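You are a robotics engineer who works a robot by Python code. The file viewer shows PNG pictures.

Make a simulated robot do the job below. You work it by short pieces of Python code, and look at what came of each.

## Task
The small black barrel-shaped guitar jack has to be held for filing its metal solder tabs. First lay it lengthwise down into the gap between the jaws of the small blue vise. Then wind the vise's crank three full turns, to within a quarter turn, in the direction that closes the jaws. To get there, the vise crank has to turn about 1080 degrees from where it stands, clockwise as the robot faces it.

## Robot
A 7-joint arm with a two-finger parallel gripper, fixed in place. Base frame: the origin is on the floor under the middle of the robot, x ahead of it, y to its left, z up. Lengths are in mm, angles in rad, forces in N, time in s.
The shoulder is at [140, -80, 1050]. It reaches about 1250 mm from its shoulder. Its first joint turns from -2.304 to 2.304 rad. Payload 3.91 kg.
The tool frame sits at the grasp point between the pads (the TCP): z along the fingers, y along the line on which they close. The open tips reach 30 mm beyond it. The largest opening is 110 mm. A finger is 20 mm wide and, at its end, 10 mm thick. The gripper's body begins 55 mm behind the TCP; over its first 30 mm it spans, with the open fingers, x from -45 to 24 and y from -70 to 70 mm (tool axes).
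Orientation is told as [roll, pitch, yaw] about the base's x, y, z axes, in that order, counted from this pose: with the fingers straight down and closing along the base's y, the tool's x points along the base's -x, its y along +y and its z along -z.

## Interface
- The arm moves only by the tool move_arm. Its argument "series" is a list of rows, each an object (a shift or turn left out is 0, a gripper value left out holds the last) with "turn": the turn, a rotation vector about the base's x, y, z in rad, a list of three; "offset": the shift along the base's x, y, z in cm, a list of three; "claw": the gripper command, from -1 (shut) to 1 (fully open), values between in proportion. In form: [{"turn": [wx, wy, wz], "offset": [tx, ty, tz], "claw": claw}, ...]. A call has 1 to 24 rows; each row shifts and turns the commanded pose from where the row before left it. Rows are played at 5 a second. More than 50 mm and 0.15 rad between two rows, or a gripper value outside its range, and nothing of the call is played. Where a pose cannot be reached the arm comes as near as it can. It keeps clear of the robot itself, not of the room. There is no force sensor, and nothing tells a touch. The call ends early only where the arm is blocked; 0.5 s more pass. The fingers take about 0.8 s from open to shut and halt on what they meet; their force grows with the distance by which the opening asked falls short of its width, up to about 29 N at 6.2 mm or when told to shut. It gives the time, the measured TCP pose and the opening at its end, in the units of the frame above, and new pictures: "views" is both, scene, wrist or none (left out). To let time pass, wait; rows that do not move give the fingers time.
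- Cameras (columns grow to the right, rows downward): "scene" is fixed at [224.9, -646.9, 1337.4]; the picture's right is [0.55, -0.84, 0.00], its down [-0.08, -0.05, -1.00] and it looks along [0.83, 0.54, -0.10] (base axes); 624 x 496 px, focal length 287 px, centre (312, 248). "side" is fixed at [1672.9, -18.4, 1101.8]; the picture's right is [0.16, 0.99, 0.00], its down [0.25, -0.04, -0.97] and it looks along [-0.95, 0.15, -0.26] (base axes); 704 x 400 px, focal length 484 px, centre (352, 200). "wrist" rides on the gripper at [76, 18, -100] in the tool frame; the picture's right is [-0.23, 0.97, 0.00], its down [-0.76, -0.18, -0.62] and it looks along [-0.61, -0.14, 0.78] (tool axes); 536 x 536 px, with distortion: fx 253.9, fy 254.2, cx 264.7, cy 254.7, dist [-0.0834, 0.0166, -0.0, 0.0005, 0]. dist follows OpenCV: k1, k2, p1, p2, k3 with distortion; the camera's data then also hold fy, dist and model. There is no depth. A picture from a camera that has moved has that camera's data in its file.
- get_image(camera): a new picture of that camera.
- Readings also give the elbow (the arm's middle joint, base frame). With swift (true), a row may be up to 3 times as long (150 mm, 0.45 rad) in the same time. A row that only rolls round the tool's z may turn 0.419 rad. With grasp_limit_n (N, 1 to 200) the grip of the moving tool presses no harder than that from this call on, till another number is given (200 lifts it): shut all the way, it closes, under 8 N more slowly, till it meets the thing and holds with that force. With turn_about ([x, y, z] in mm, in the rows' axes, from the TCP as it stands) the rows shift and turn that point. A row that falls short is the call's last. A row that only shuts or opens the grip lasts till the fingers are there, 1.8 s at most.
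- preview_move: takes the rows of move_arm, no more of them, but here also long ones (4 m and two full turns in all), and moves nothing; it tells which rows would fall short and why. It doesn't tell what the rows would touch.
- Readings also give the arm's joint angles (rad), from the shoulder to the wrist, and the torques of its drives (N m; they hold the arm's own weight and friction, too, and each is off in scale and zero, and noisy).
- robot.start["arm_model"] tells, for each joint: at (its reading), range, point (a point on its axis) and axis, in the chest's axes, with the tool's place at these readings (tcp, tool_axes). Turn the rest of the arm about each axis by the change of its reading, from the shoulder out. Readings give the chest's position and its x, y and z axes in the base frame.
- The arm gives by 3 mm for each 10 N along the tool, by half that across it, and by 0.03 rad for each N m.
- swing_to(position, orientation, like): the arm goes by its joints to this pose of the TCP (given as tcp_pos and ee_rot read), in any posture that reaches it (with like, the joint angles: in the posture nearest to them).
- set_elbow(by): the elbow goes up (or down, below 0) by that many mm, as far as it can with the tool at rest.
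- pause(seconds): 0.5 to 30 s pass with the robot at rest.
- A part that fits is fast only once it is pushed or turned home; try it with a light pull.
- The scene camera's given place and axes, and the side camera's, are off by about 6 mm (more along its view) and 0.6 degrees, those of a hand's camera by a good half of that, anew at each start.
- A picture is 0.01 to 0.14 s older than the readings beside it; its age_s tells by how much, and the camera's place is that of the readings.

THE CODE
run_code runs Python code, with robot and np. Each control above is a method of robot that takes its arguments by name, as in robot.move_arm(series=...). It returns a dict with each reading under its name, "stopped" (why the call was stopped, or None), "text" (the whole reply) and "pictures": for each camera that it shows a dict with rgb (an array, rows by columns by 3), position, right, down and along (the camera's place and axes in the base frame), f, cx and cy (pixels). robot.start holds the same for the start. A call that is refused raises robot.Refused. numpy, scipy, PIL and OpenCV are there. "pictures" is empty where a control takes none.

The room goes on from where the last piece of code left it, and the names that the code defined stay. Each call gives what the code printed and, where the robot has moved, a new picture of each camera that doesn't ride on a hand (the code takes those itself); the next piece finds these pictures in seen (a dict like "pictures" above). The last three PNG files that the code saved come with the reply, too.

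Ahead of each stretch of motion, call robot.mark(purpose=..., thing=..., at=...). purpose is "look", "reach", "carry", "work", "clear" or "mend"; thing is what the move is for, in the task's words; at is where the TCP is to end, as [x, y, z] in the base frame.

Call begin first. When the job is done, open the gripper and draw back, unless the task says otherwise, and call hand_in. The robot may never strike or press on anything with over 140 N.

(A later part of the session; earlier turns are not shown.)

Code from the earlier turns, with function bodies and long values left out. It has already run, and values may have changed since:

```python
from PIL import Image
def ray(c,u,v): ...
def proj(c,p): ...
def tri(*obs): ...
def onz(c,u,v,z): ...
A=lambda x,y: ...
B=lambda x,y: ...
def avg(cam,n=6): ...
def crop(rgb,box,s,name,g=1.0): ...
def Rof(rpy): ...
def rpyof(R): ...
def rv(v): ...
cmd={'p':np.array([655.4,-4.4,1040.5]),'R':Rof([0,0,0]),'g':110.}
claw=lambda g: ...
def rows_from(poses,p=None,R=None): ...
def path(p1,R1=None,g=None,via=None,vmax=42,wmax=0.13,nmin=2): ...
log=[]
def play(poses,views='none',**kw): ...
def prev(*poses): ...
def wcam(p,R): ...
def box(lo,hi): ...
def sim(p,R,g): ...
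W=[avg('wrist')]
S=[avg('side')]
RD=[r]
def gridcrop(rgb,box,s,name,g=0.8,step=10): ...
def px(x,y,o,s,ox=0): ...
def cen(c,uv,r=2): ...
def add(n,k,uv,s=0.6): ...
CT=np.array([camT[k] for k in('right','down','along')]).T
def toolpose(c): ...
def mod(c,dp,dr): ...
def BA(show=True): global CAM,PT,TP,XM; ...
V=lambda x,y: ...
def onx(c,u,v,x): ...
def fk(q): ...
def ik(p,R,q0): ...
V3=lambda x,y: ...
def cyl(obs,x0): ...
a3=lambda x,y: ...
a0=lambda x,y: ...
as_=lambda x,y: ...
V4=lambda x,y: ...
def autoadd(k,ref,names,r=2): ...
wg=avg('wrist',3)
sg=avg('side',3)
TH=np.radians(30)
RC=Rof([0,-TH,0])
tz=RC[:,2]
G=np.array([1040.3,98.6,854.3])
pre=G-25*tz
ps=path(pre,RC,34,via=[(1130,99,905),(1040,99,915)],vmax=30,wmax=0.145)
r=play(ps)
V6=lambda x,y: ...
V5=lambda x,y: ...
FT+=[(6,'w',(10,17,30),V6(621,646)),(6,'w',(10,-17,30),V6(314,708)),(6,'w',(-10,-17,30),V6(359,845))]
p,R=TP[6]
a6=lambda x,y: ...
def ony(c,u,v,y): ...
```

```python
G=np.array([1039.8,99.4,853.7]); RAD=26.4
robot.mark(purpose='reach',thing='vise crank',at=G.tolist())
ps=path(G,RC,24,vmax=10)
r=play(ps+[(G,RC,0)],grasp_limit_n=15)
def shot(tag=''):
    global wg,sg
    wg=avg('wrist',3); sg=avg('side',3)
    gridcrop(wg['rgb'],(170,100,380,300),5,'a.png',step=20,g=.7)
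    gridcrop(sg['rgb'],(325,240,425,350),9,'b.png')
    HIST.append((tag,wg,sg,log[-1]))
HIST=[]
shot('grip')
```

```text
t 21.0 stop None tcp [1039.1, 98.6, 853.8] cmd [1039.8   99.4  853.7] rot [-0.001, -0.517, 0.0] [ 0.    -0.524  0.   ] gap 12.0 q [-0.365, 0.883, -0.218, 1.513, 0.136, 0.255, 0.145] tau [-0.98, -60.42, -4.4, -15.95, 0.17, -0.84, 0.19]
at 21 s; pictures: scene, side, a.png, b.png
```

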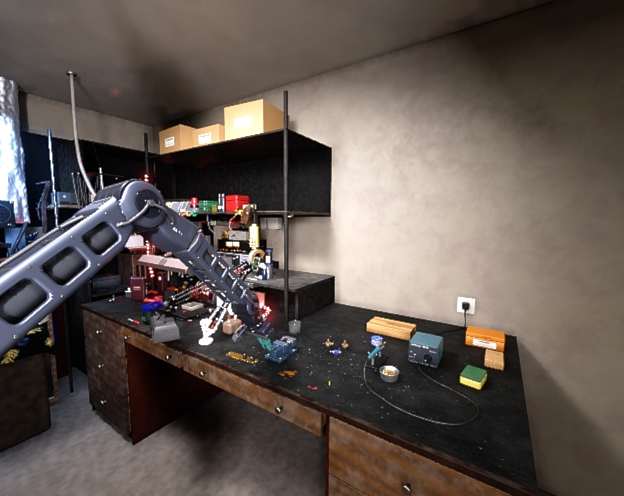

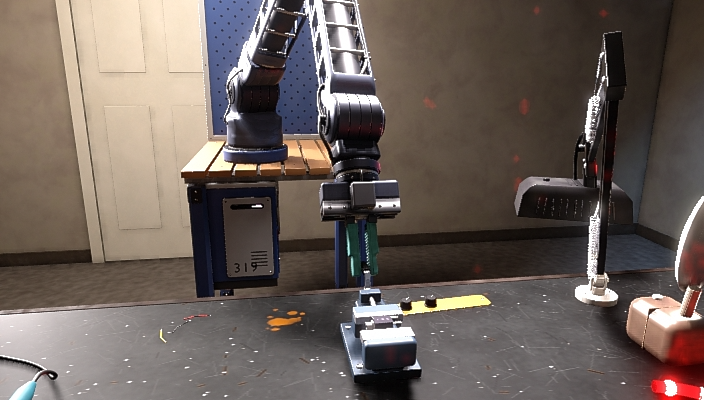

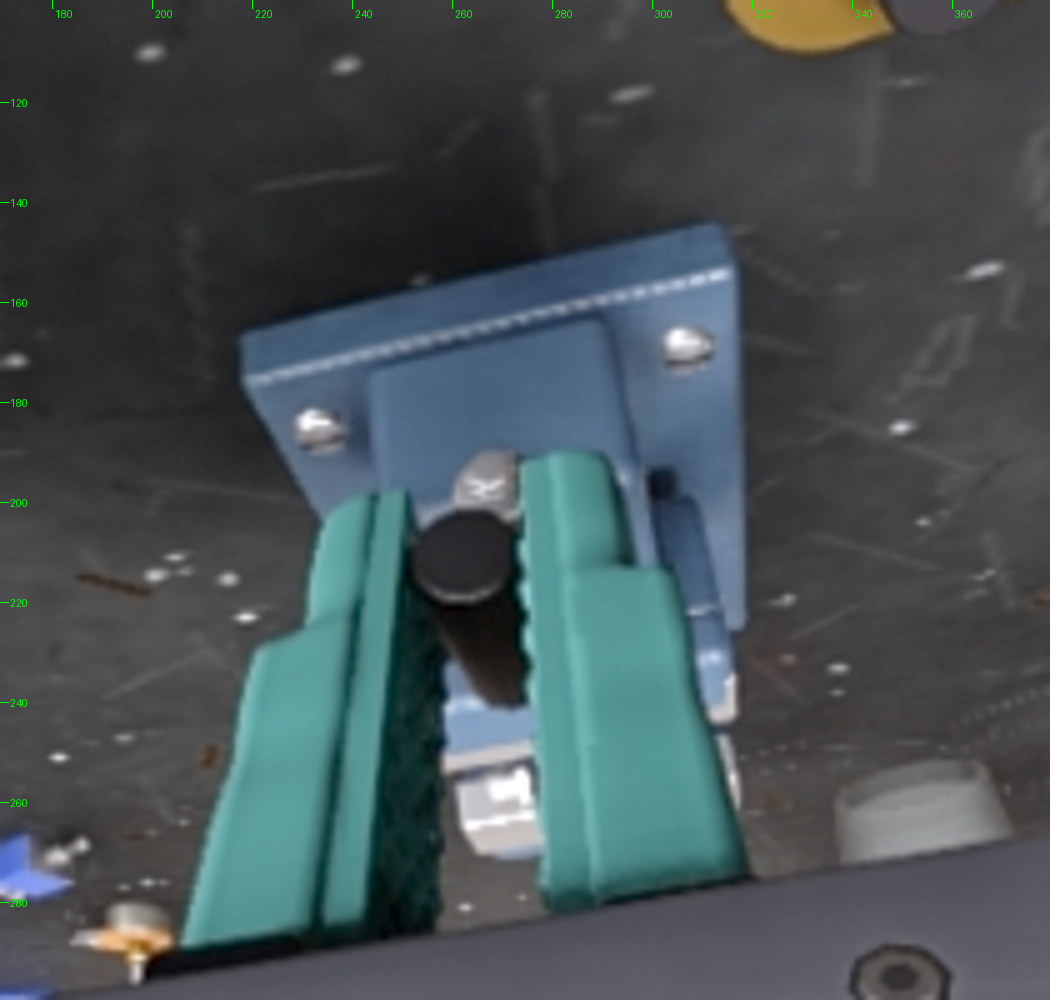

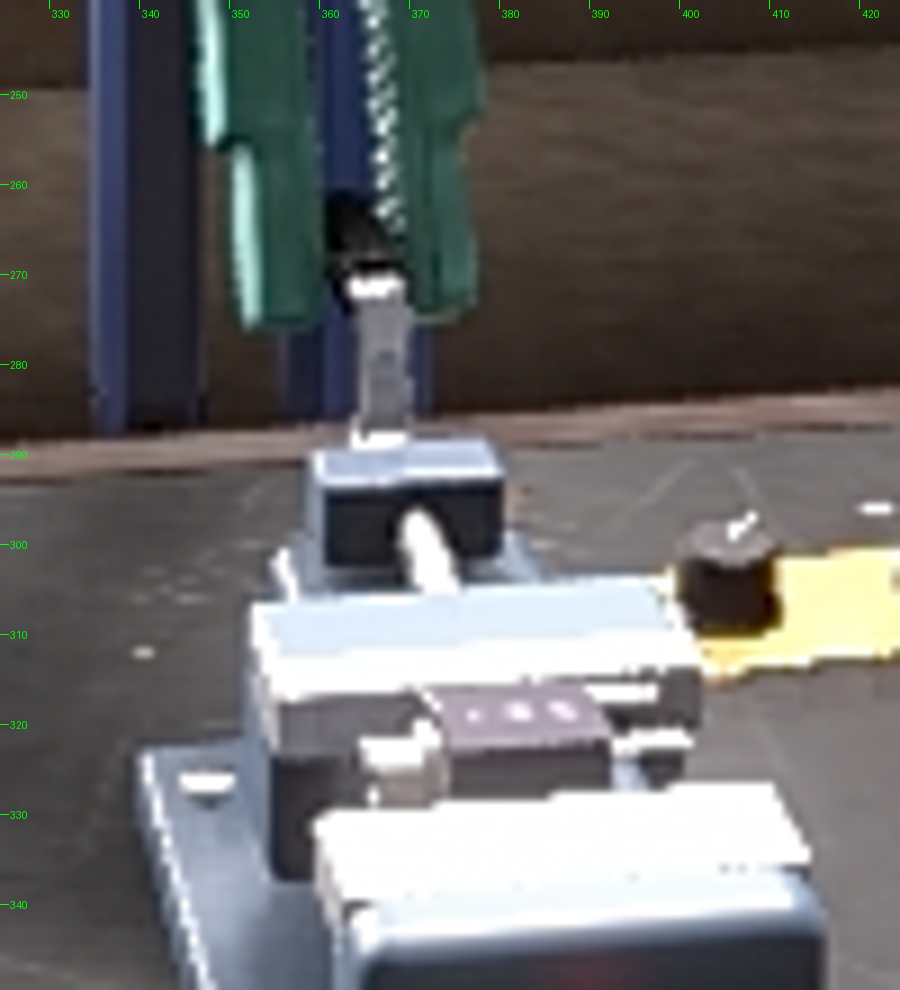

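```python
C0=G-np.array([0,0,RAD])
def cp(deg,rad=None):
    a=np.radians(deg); rad=RAD if rad is None else rad
    return C0+rad*np.array([0,-np.sin(a),np.cos(a)])
ang=0
def wind(to,step=15):
    global ang
    n=int(np.ceil(abs(to-ang)/step-1e-6))
    robot.mark(purpose='work',thing='vise crank',at=cp(to).round(1).tolist())
    r=play([(cp(a),RC,None) for a in np.linspace(ang,to,n+1)[1:]]); ang=to
    return r
r=wind(180); shot(180)
```

```text
t 23.8 stop None tcp [1039.3, 98.6, 799.3] cmd [1039.8   99.4  800.9] rot [0.0, -0.524, -0.001] [ 0.    -0.524  0.   ] gap 12.0 q [-0.354, 0.953, -0.202, 1.506, 0.145, 0.19, 0.145] tau [-4.32, -63.73, -2.9, -15.27, 0.27, -0.75, 0.13]
at 24 s; pictures: scene, side, a.png, b.png
```

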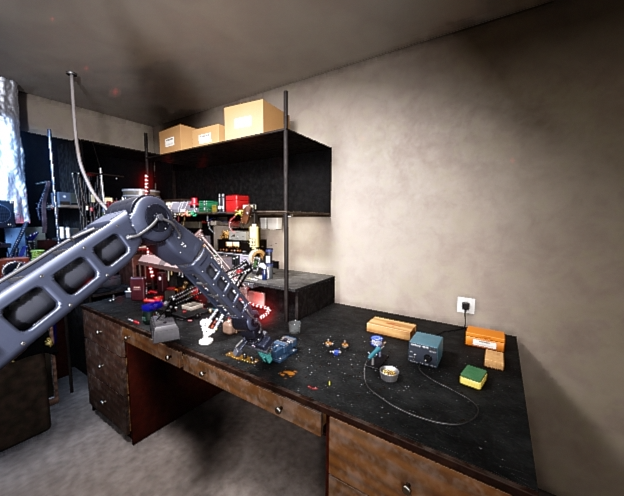

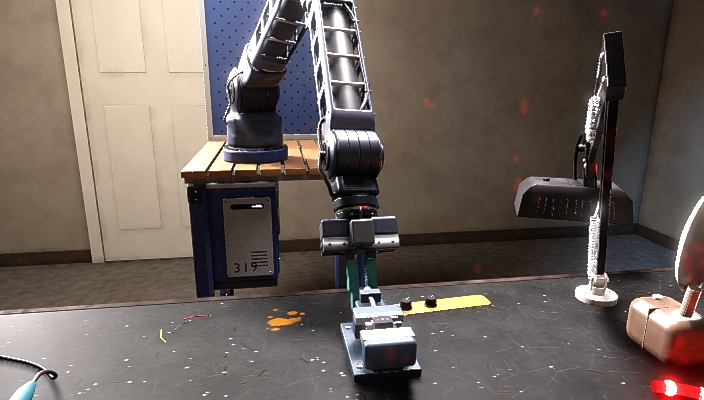

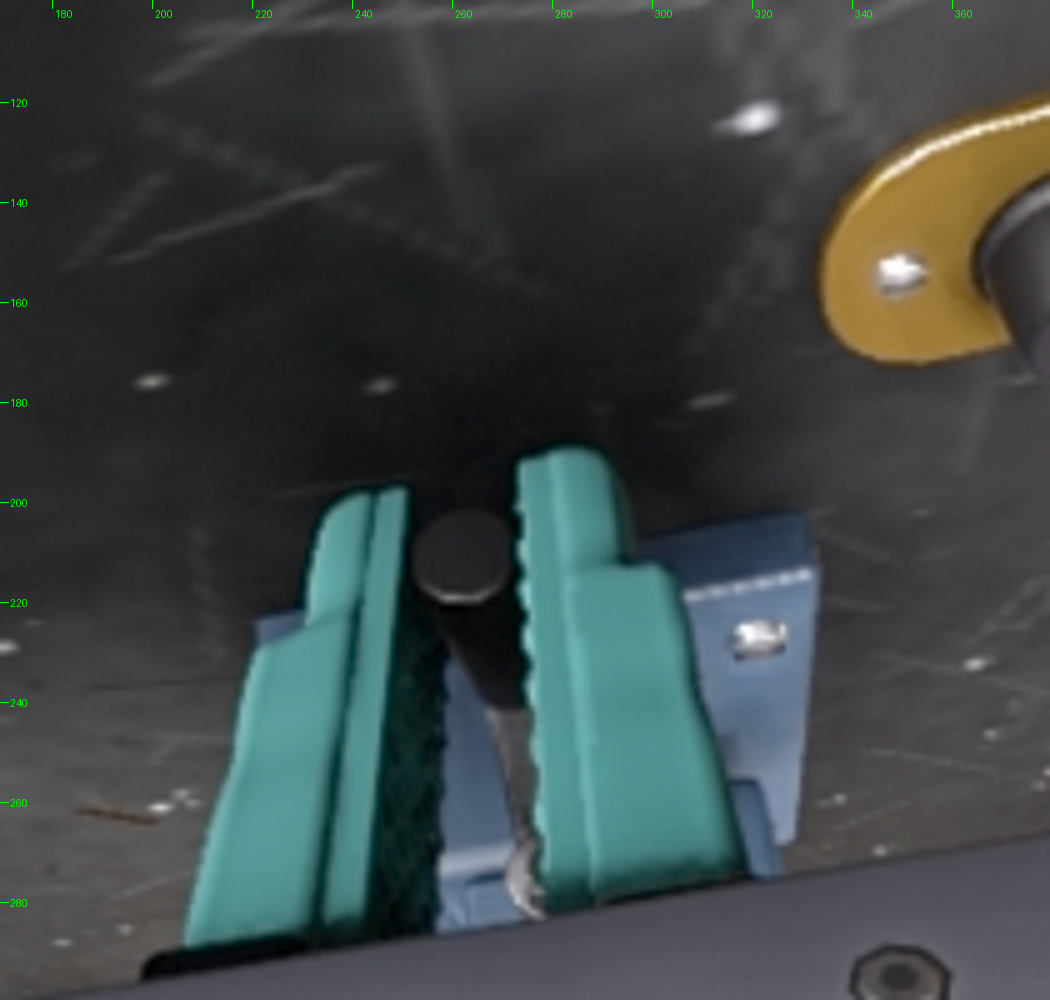

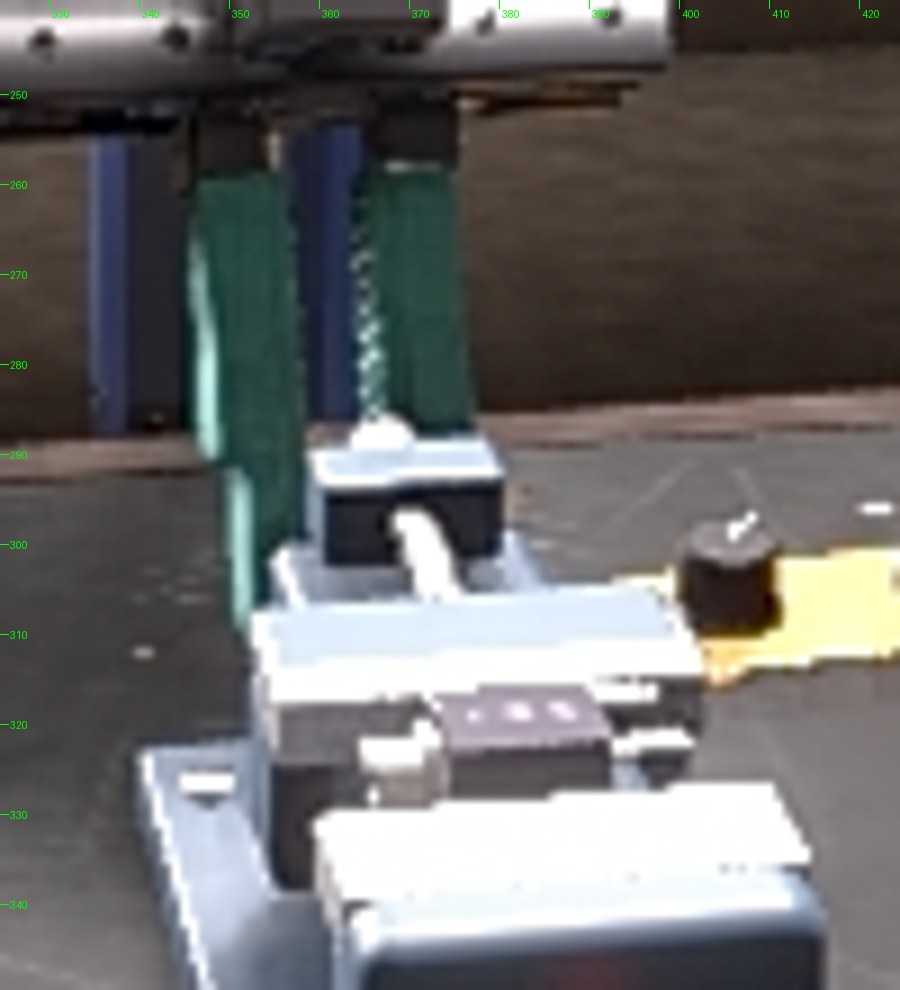

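```python
C0=C0+np.array([0,0,-0.6])
r=wind(450); 
if not r['stopped'] and r['finger_gap']>10: r=wind(720)
shot(ang)
```

```text
t 27.8 stop None tcp [1039.1, 71.8, 829.3] cmd [1039.8   73.   826.7] rot [0.002, -0.526, -0.003] [ 0.    -0.524  0.   ] gap 12.0 q [-0.312, 0.902, -0.183, 1.531, 0.134, 0.204, 0.112] tau [-0.36, -53.35, -3.82, -12.7, 0.19, -0.02, 0.07]
t 31.9 stop None tcp [1039.1, 102.5, 858.1] cmd [1039.8   99.4  853.1] rot [0.008, -0.529, -0.003] [ 0.    -0.524  0.   ] gap 12.0 q [-0.365, 0.876, -0.213, 1.518, 0.143, 0.244, 0.141] tau [3.11, -51.36, -6.91, -11.12, 0.02, 0.34, 0.13]
at 32 s; pictures: scene, side, a.png, b.png
```

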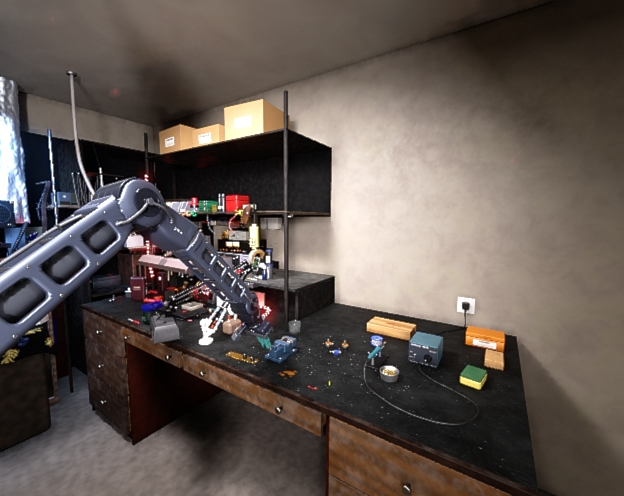

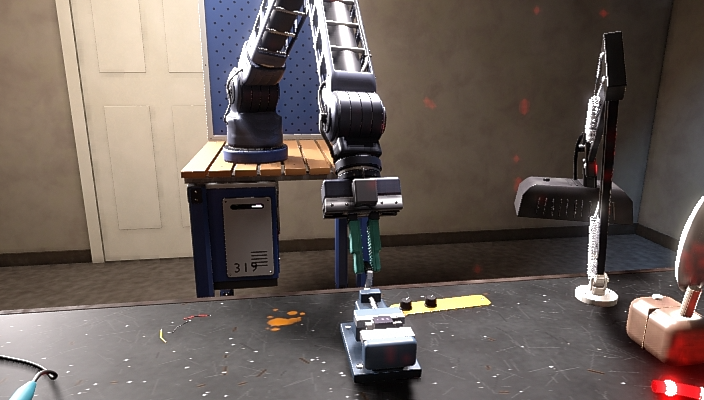

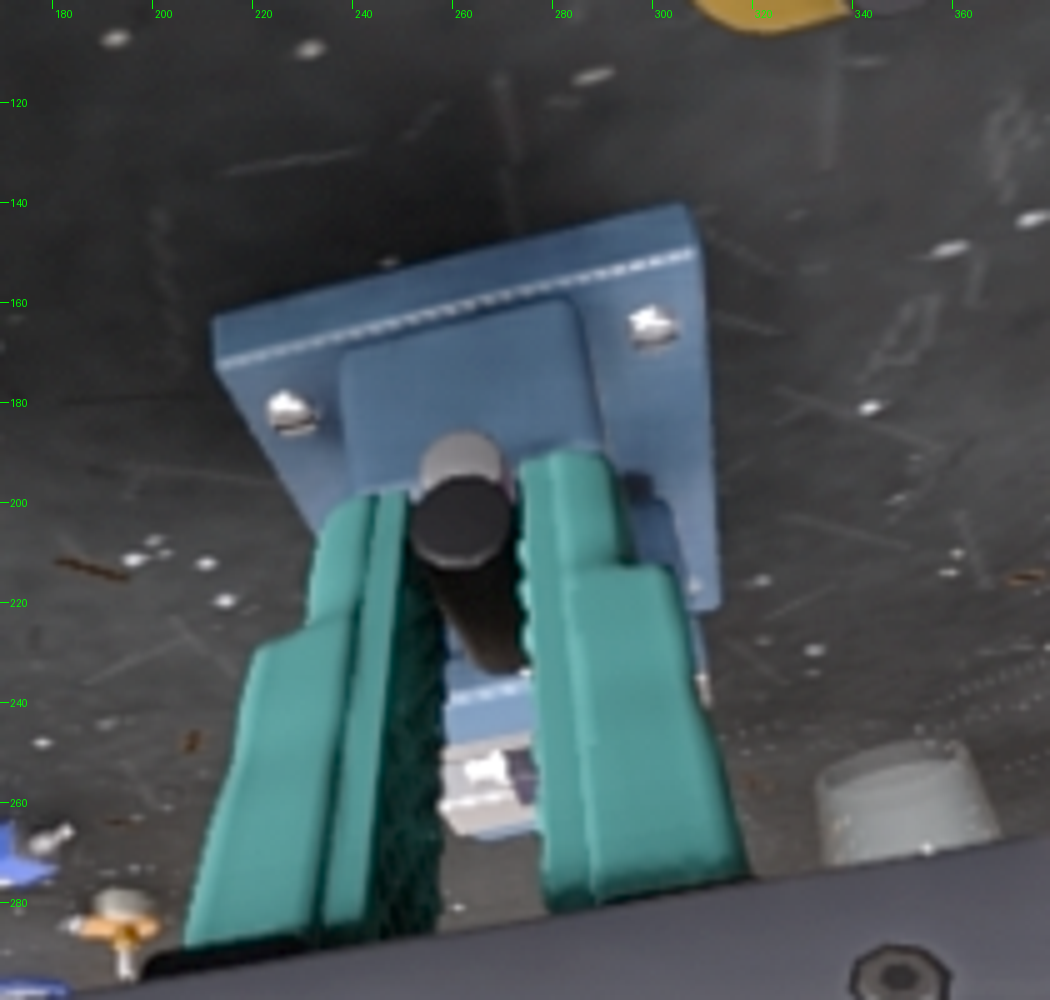

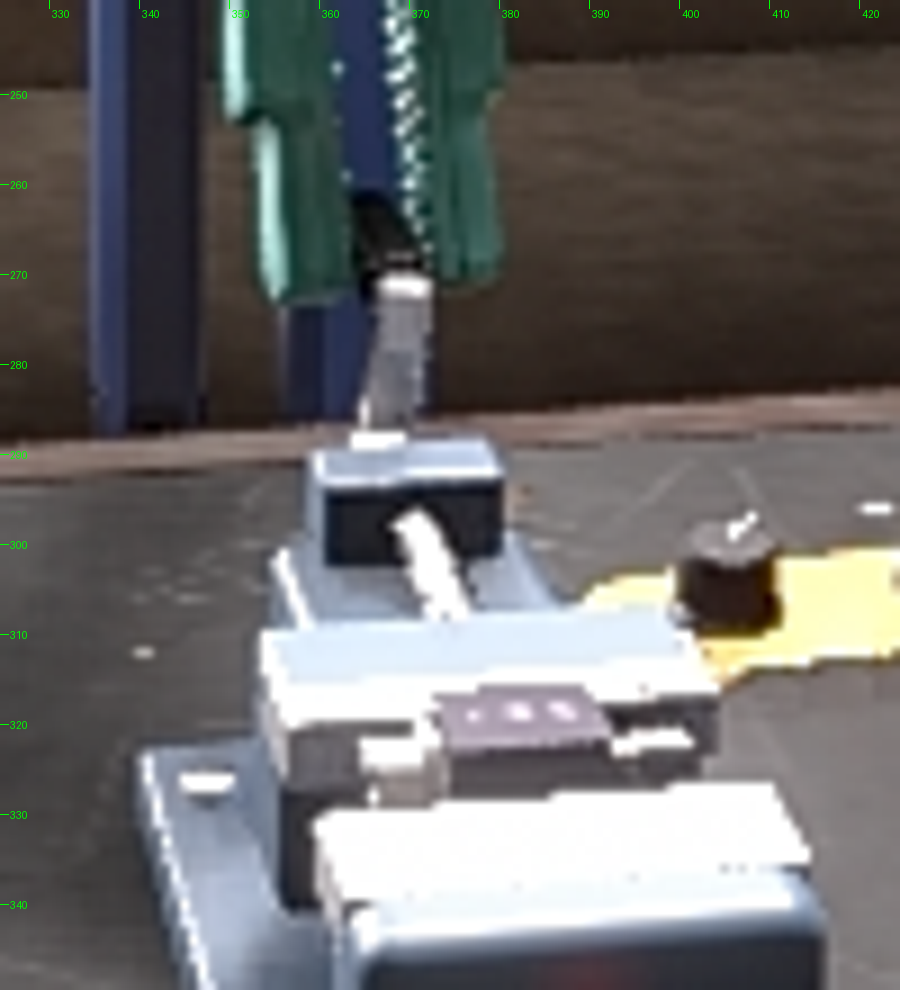

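```python
def edge(im,u0,u1,v0,v1):
    g=im['rgb'][v0:v1,u0:u1].astype(float).mean(2); d=np.abs(np.diff(g,axis=0)); 
    vs=(d*(np.arange(v0,v1-1)+.5)[:,None]).sum(0)/d.sum(0); return vs.mean()
for tag,w_,s_,r_ in HIST:
    g=s_['rgb'].astype(float).mean(2)
    print(tag,np.round(g[303:323,358:363].mean(1)).astype(int).tolist())
for n,a in [('grip',[(252,605),(275,697)]),('720',[(262,632),(287,725)])]:
    print(n,[onz(CAM['side'],*px(*q,(325,240),9),816) for q in a])
def calcam(c):
    p,R=toolpose(c); c=dict(c); c['position']=p+R@(np.array([76,18,-100.])+XM[6:9]); M=R@rv(XM[9:12])@CT; c['right'],c['down'],c['along']=M.T; return c,p,R
for i,a in [(0,(464,555)),(1,(463,556)),(2,(461,521))]:
    c,p,R=calcam(HIST[i][1]); h=onx(c,*px(*a,(170,100),5),1040.6); print(p.round(1),h,(h-p).round(1))
im=Image.new('RGB',(1500,700))
for j,i in enumerate((0,2)): im.paste(gridcrop(HIST[i][2]['rgb'],(345,295,420,345),10,None,g=1.5),(750*j,0))
im.save('a.png')
```

```text
grip [119, 115, 119, 192, 240, 236, 235, 236, 236, 233, 254, 254, 255, 255, 144, 83, 93, 93, 92, 93]
180 [142, 145, 143, 159, 236, 237, 235, 235, 237, 235, 244, 254, 254, 255, 255, 105, 88, 96, 93, 91]
720 [130, 140, 148, 163, 172, 184, 229, 237, 235, 237, 238, 237, 235, 254, 254, 255, 255, 138, 75, 83]
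grip [array([1122.1,   70.8,  816. ]), array([1148.5,   69.8,  816. ])]
720 [array([1130.1,   70.9,  816. ]), array([1156.2,   70.2,  816. ])]
[1040.5   99.6  855.5] [1040.6   99.6  838.9] [  0.1  -0.  -16.6]
[1041.3   98.   801.4] [1040.6   98.   785.4] [ -0.7  -0.  -16. ]
[1039.3  102.4  858.7] [1040.6  102.5  837.2] [  1.3   0.1 -21.5]
at 32 s; pictures: a.png
```

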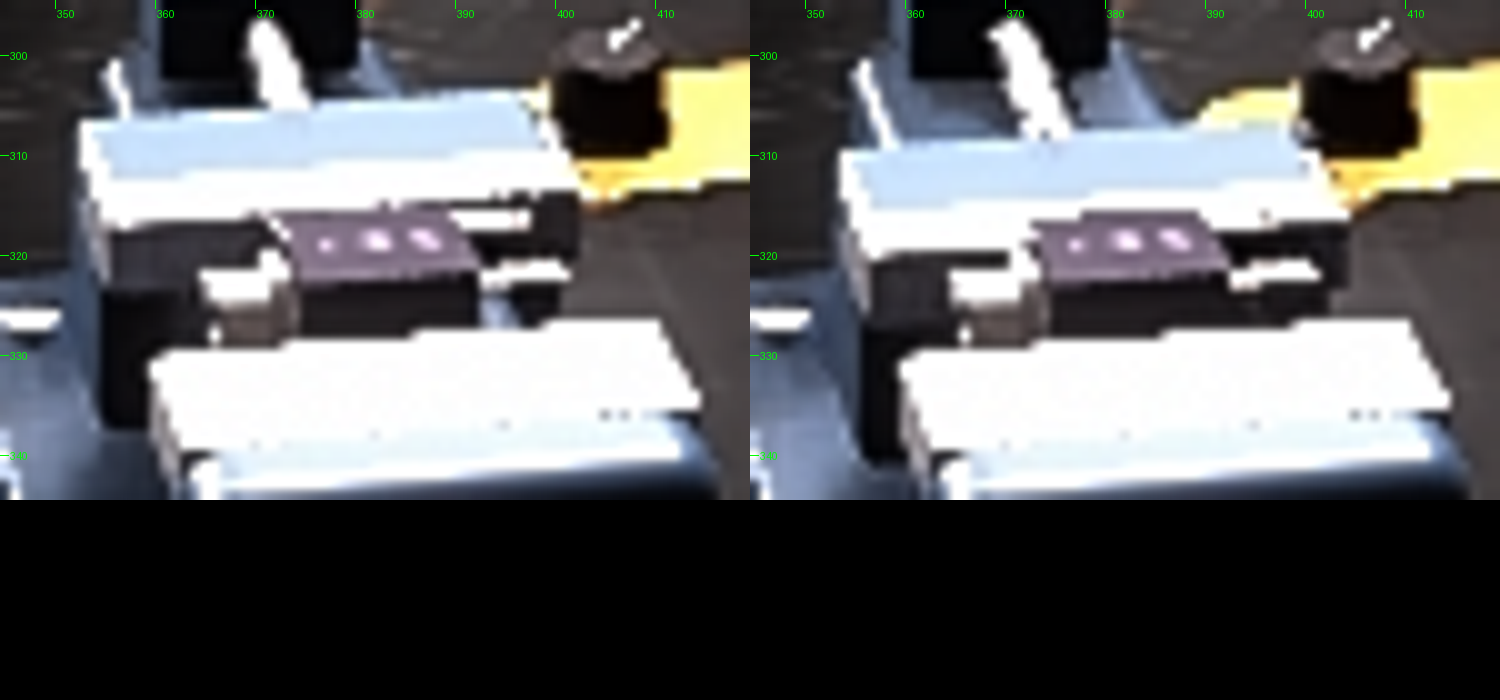

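```python
C0=C0+np.array([0,0,0.6])
r=wind(1086,step=15.3); shot(ang)
```

```text
t 37.1 stop None tcp [1039.0, 97.8, 858.0] cmd [1039.8   96.6  853.6] rot [0.007, -0.528, -0.004] [ 0.    -0.524  0.   ] gap 11.8 q [-0.356, 0.876, -0.209, 1.52, 0.141, 0.244, 0.136] tau [1.14, -52.2, -5.62, -12.39, 0.12, -0.08, 0.08]
at 37 s; pictures: scene, side, a.png, b.png
```

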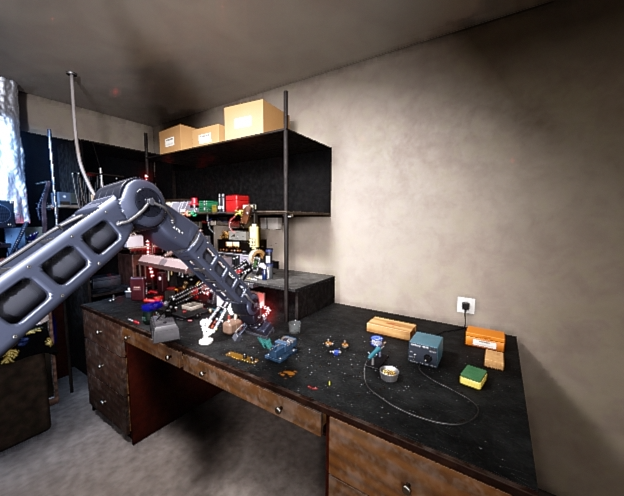

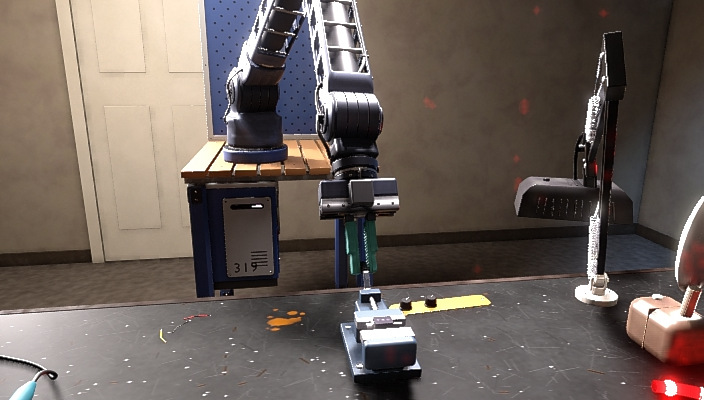

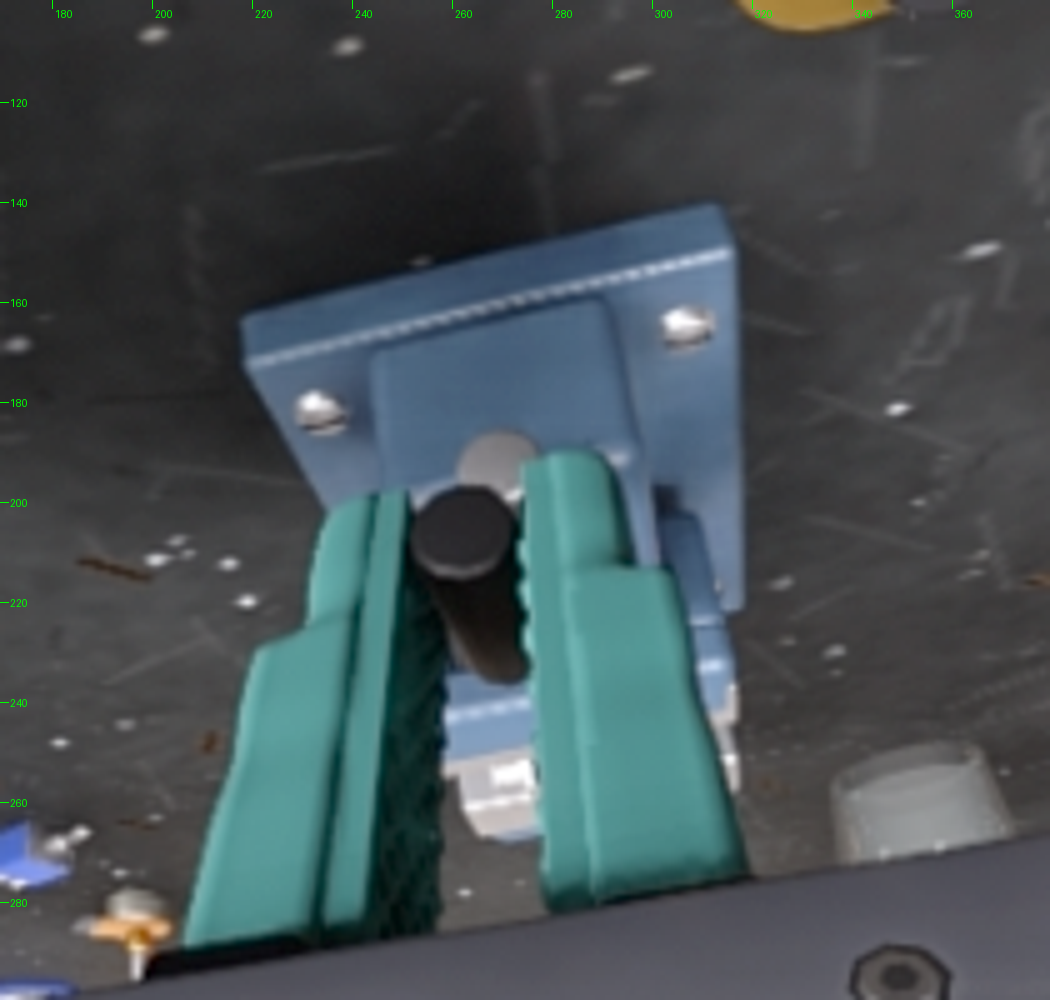

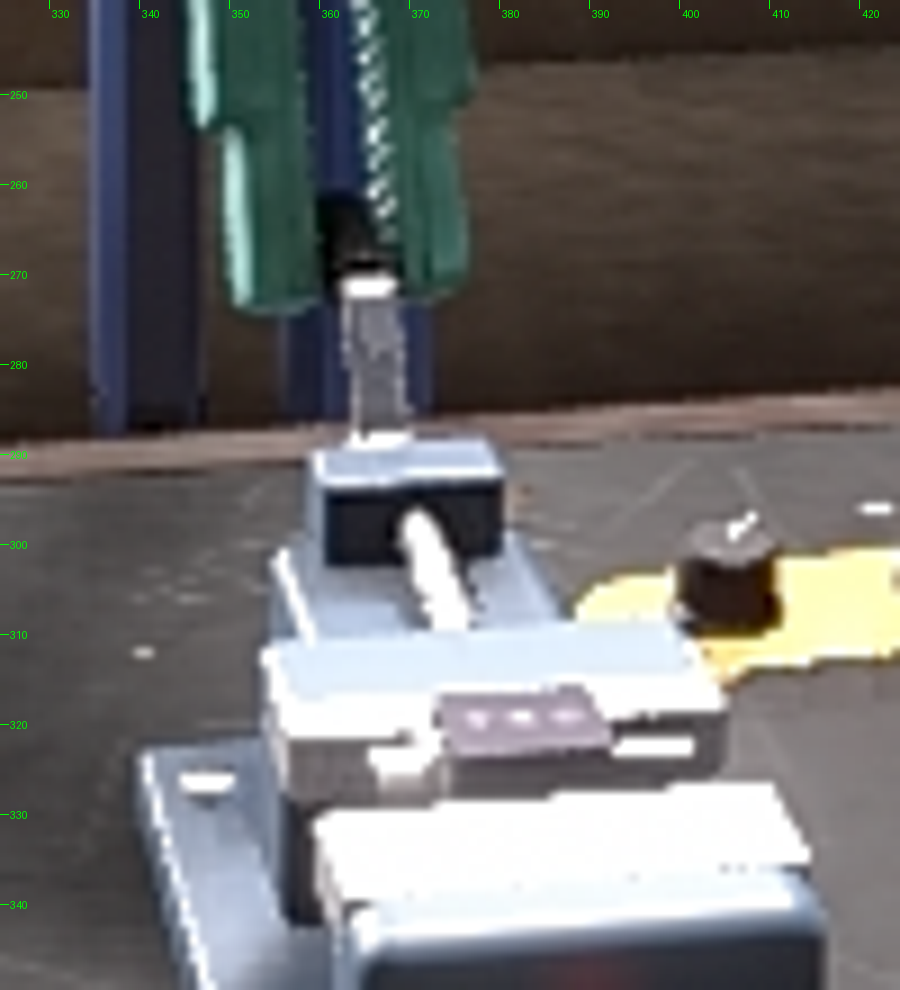

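```python
p=cmd['p'].copy(); end=np.array([1015,98,955.])
robot.mark(purpose='clear',thing='vise crank',at=end.tolist())
p1=p+[0,1.5,3]
ps=[(p1,RC,30),(p1,RC,40)]
cmd_save=cmd['p'].copy(); cmd['p']=p1
ps2=path(end,RC,None,via=[p1-45*tz],vmax=25); cmd['p']=cmd_save
ps2=[(q,S_,g) for (q,S_,_),g in zip(ps2,np.linspace(45,110,len(ps2)).clip(0,110))]
ps2[0]=(ps2[0][0],RC,44)
r=play(ps+ps2)
wg=avg('wrist'); sg=avg('side')
gridcrop(wg['rgb'],(190,80,370,240),6,'a.png',step=20,g=.7)
gridcrop(sg['rgb'],(325,250,425,350),9,'b.png')
c,p,R=calcam(wg)
print([proj(c,PT[n]).round(1) for n in('mj_r','fj_r','armtop')])
```

```text
t 39.4 stop None tcp [1015.4, 97.9, 955.4] cmd [1015.   98.  955.] rot [-0.001, -0.523, 0.002] [ 0.    -0.524  0.   ] gap 109.7 q [-0.398, 0.728, -0.25, 1.576, 0.12, 0.346, 0.148] tau [-0.42, -53.06, -4.87, -15.13, 0.11, -0.54, 0.2]
[array([250.7, 183.4]), array([256.5, 198. ]), array([263.1, 145.7])]
at 39 s; pictures: scene, side, a.png, b.png
```

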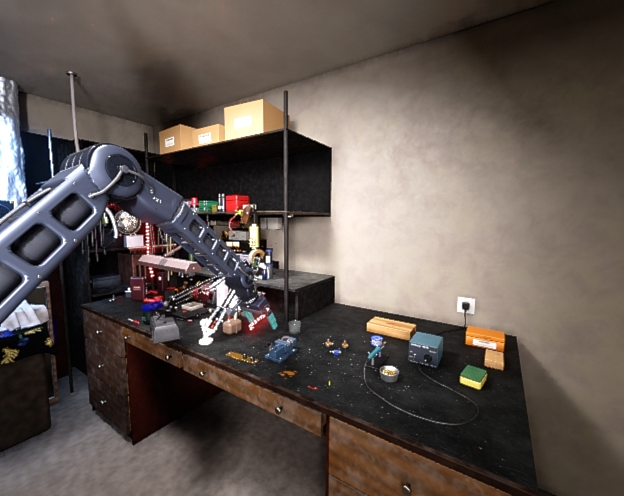

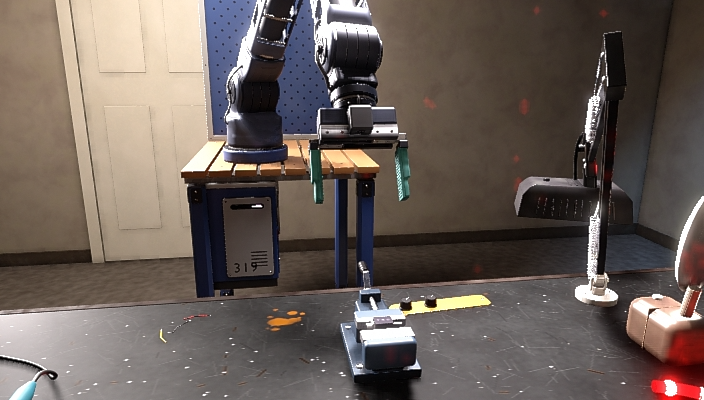

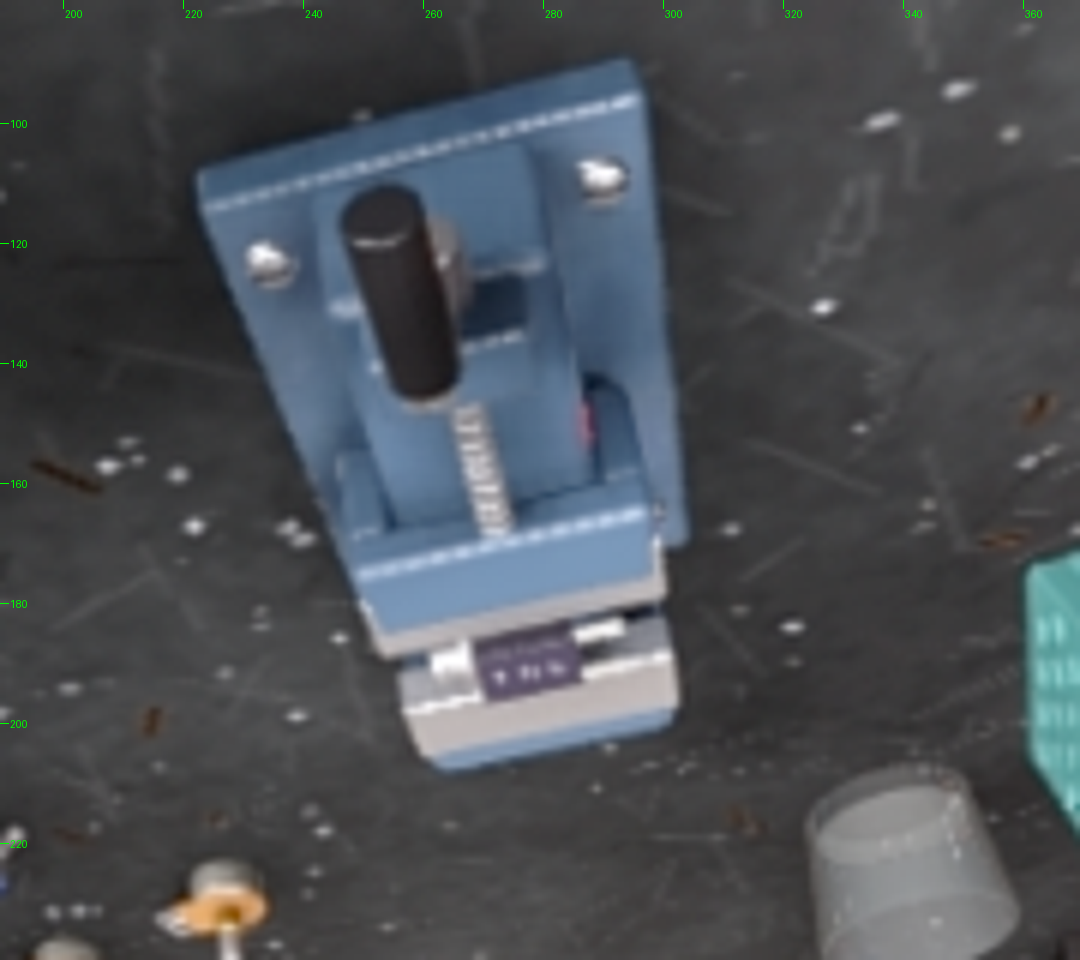

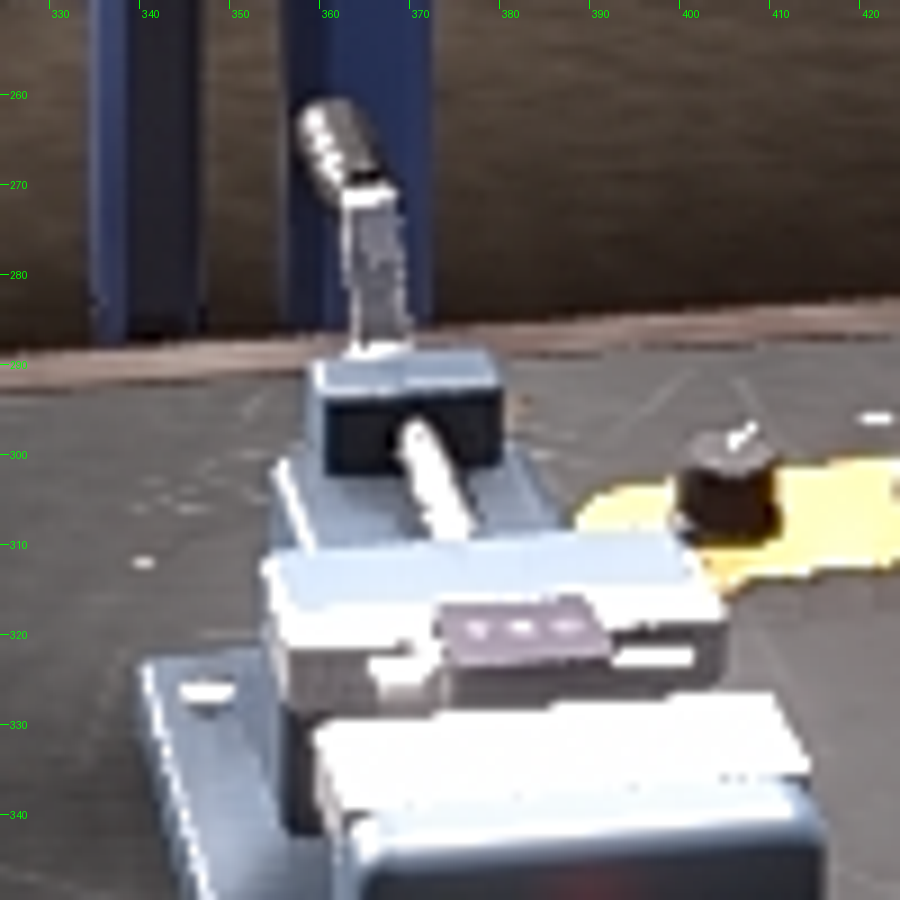

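Request:
hand_in()

```text
Handed in.
```

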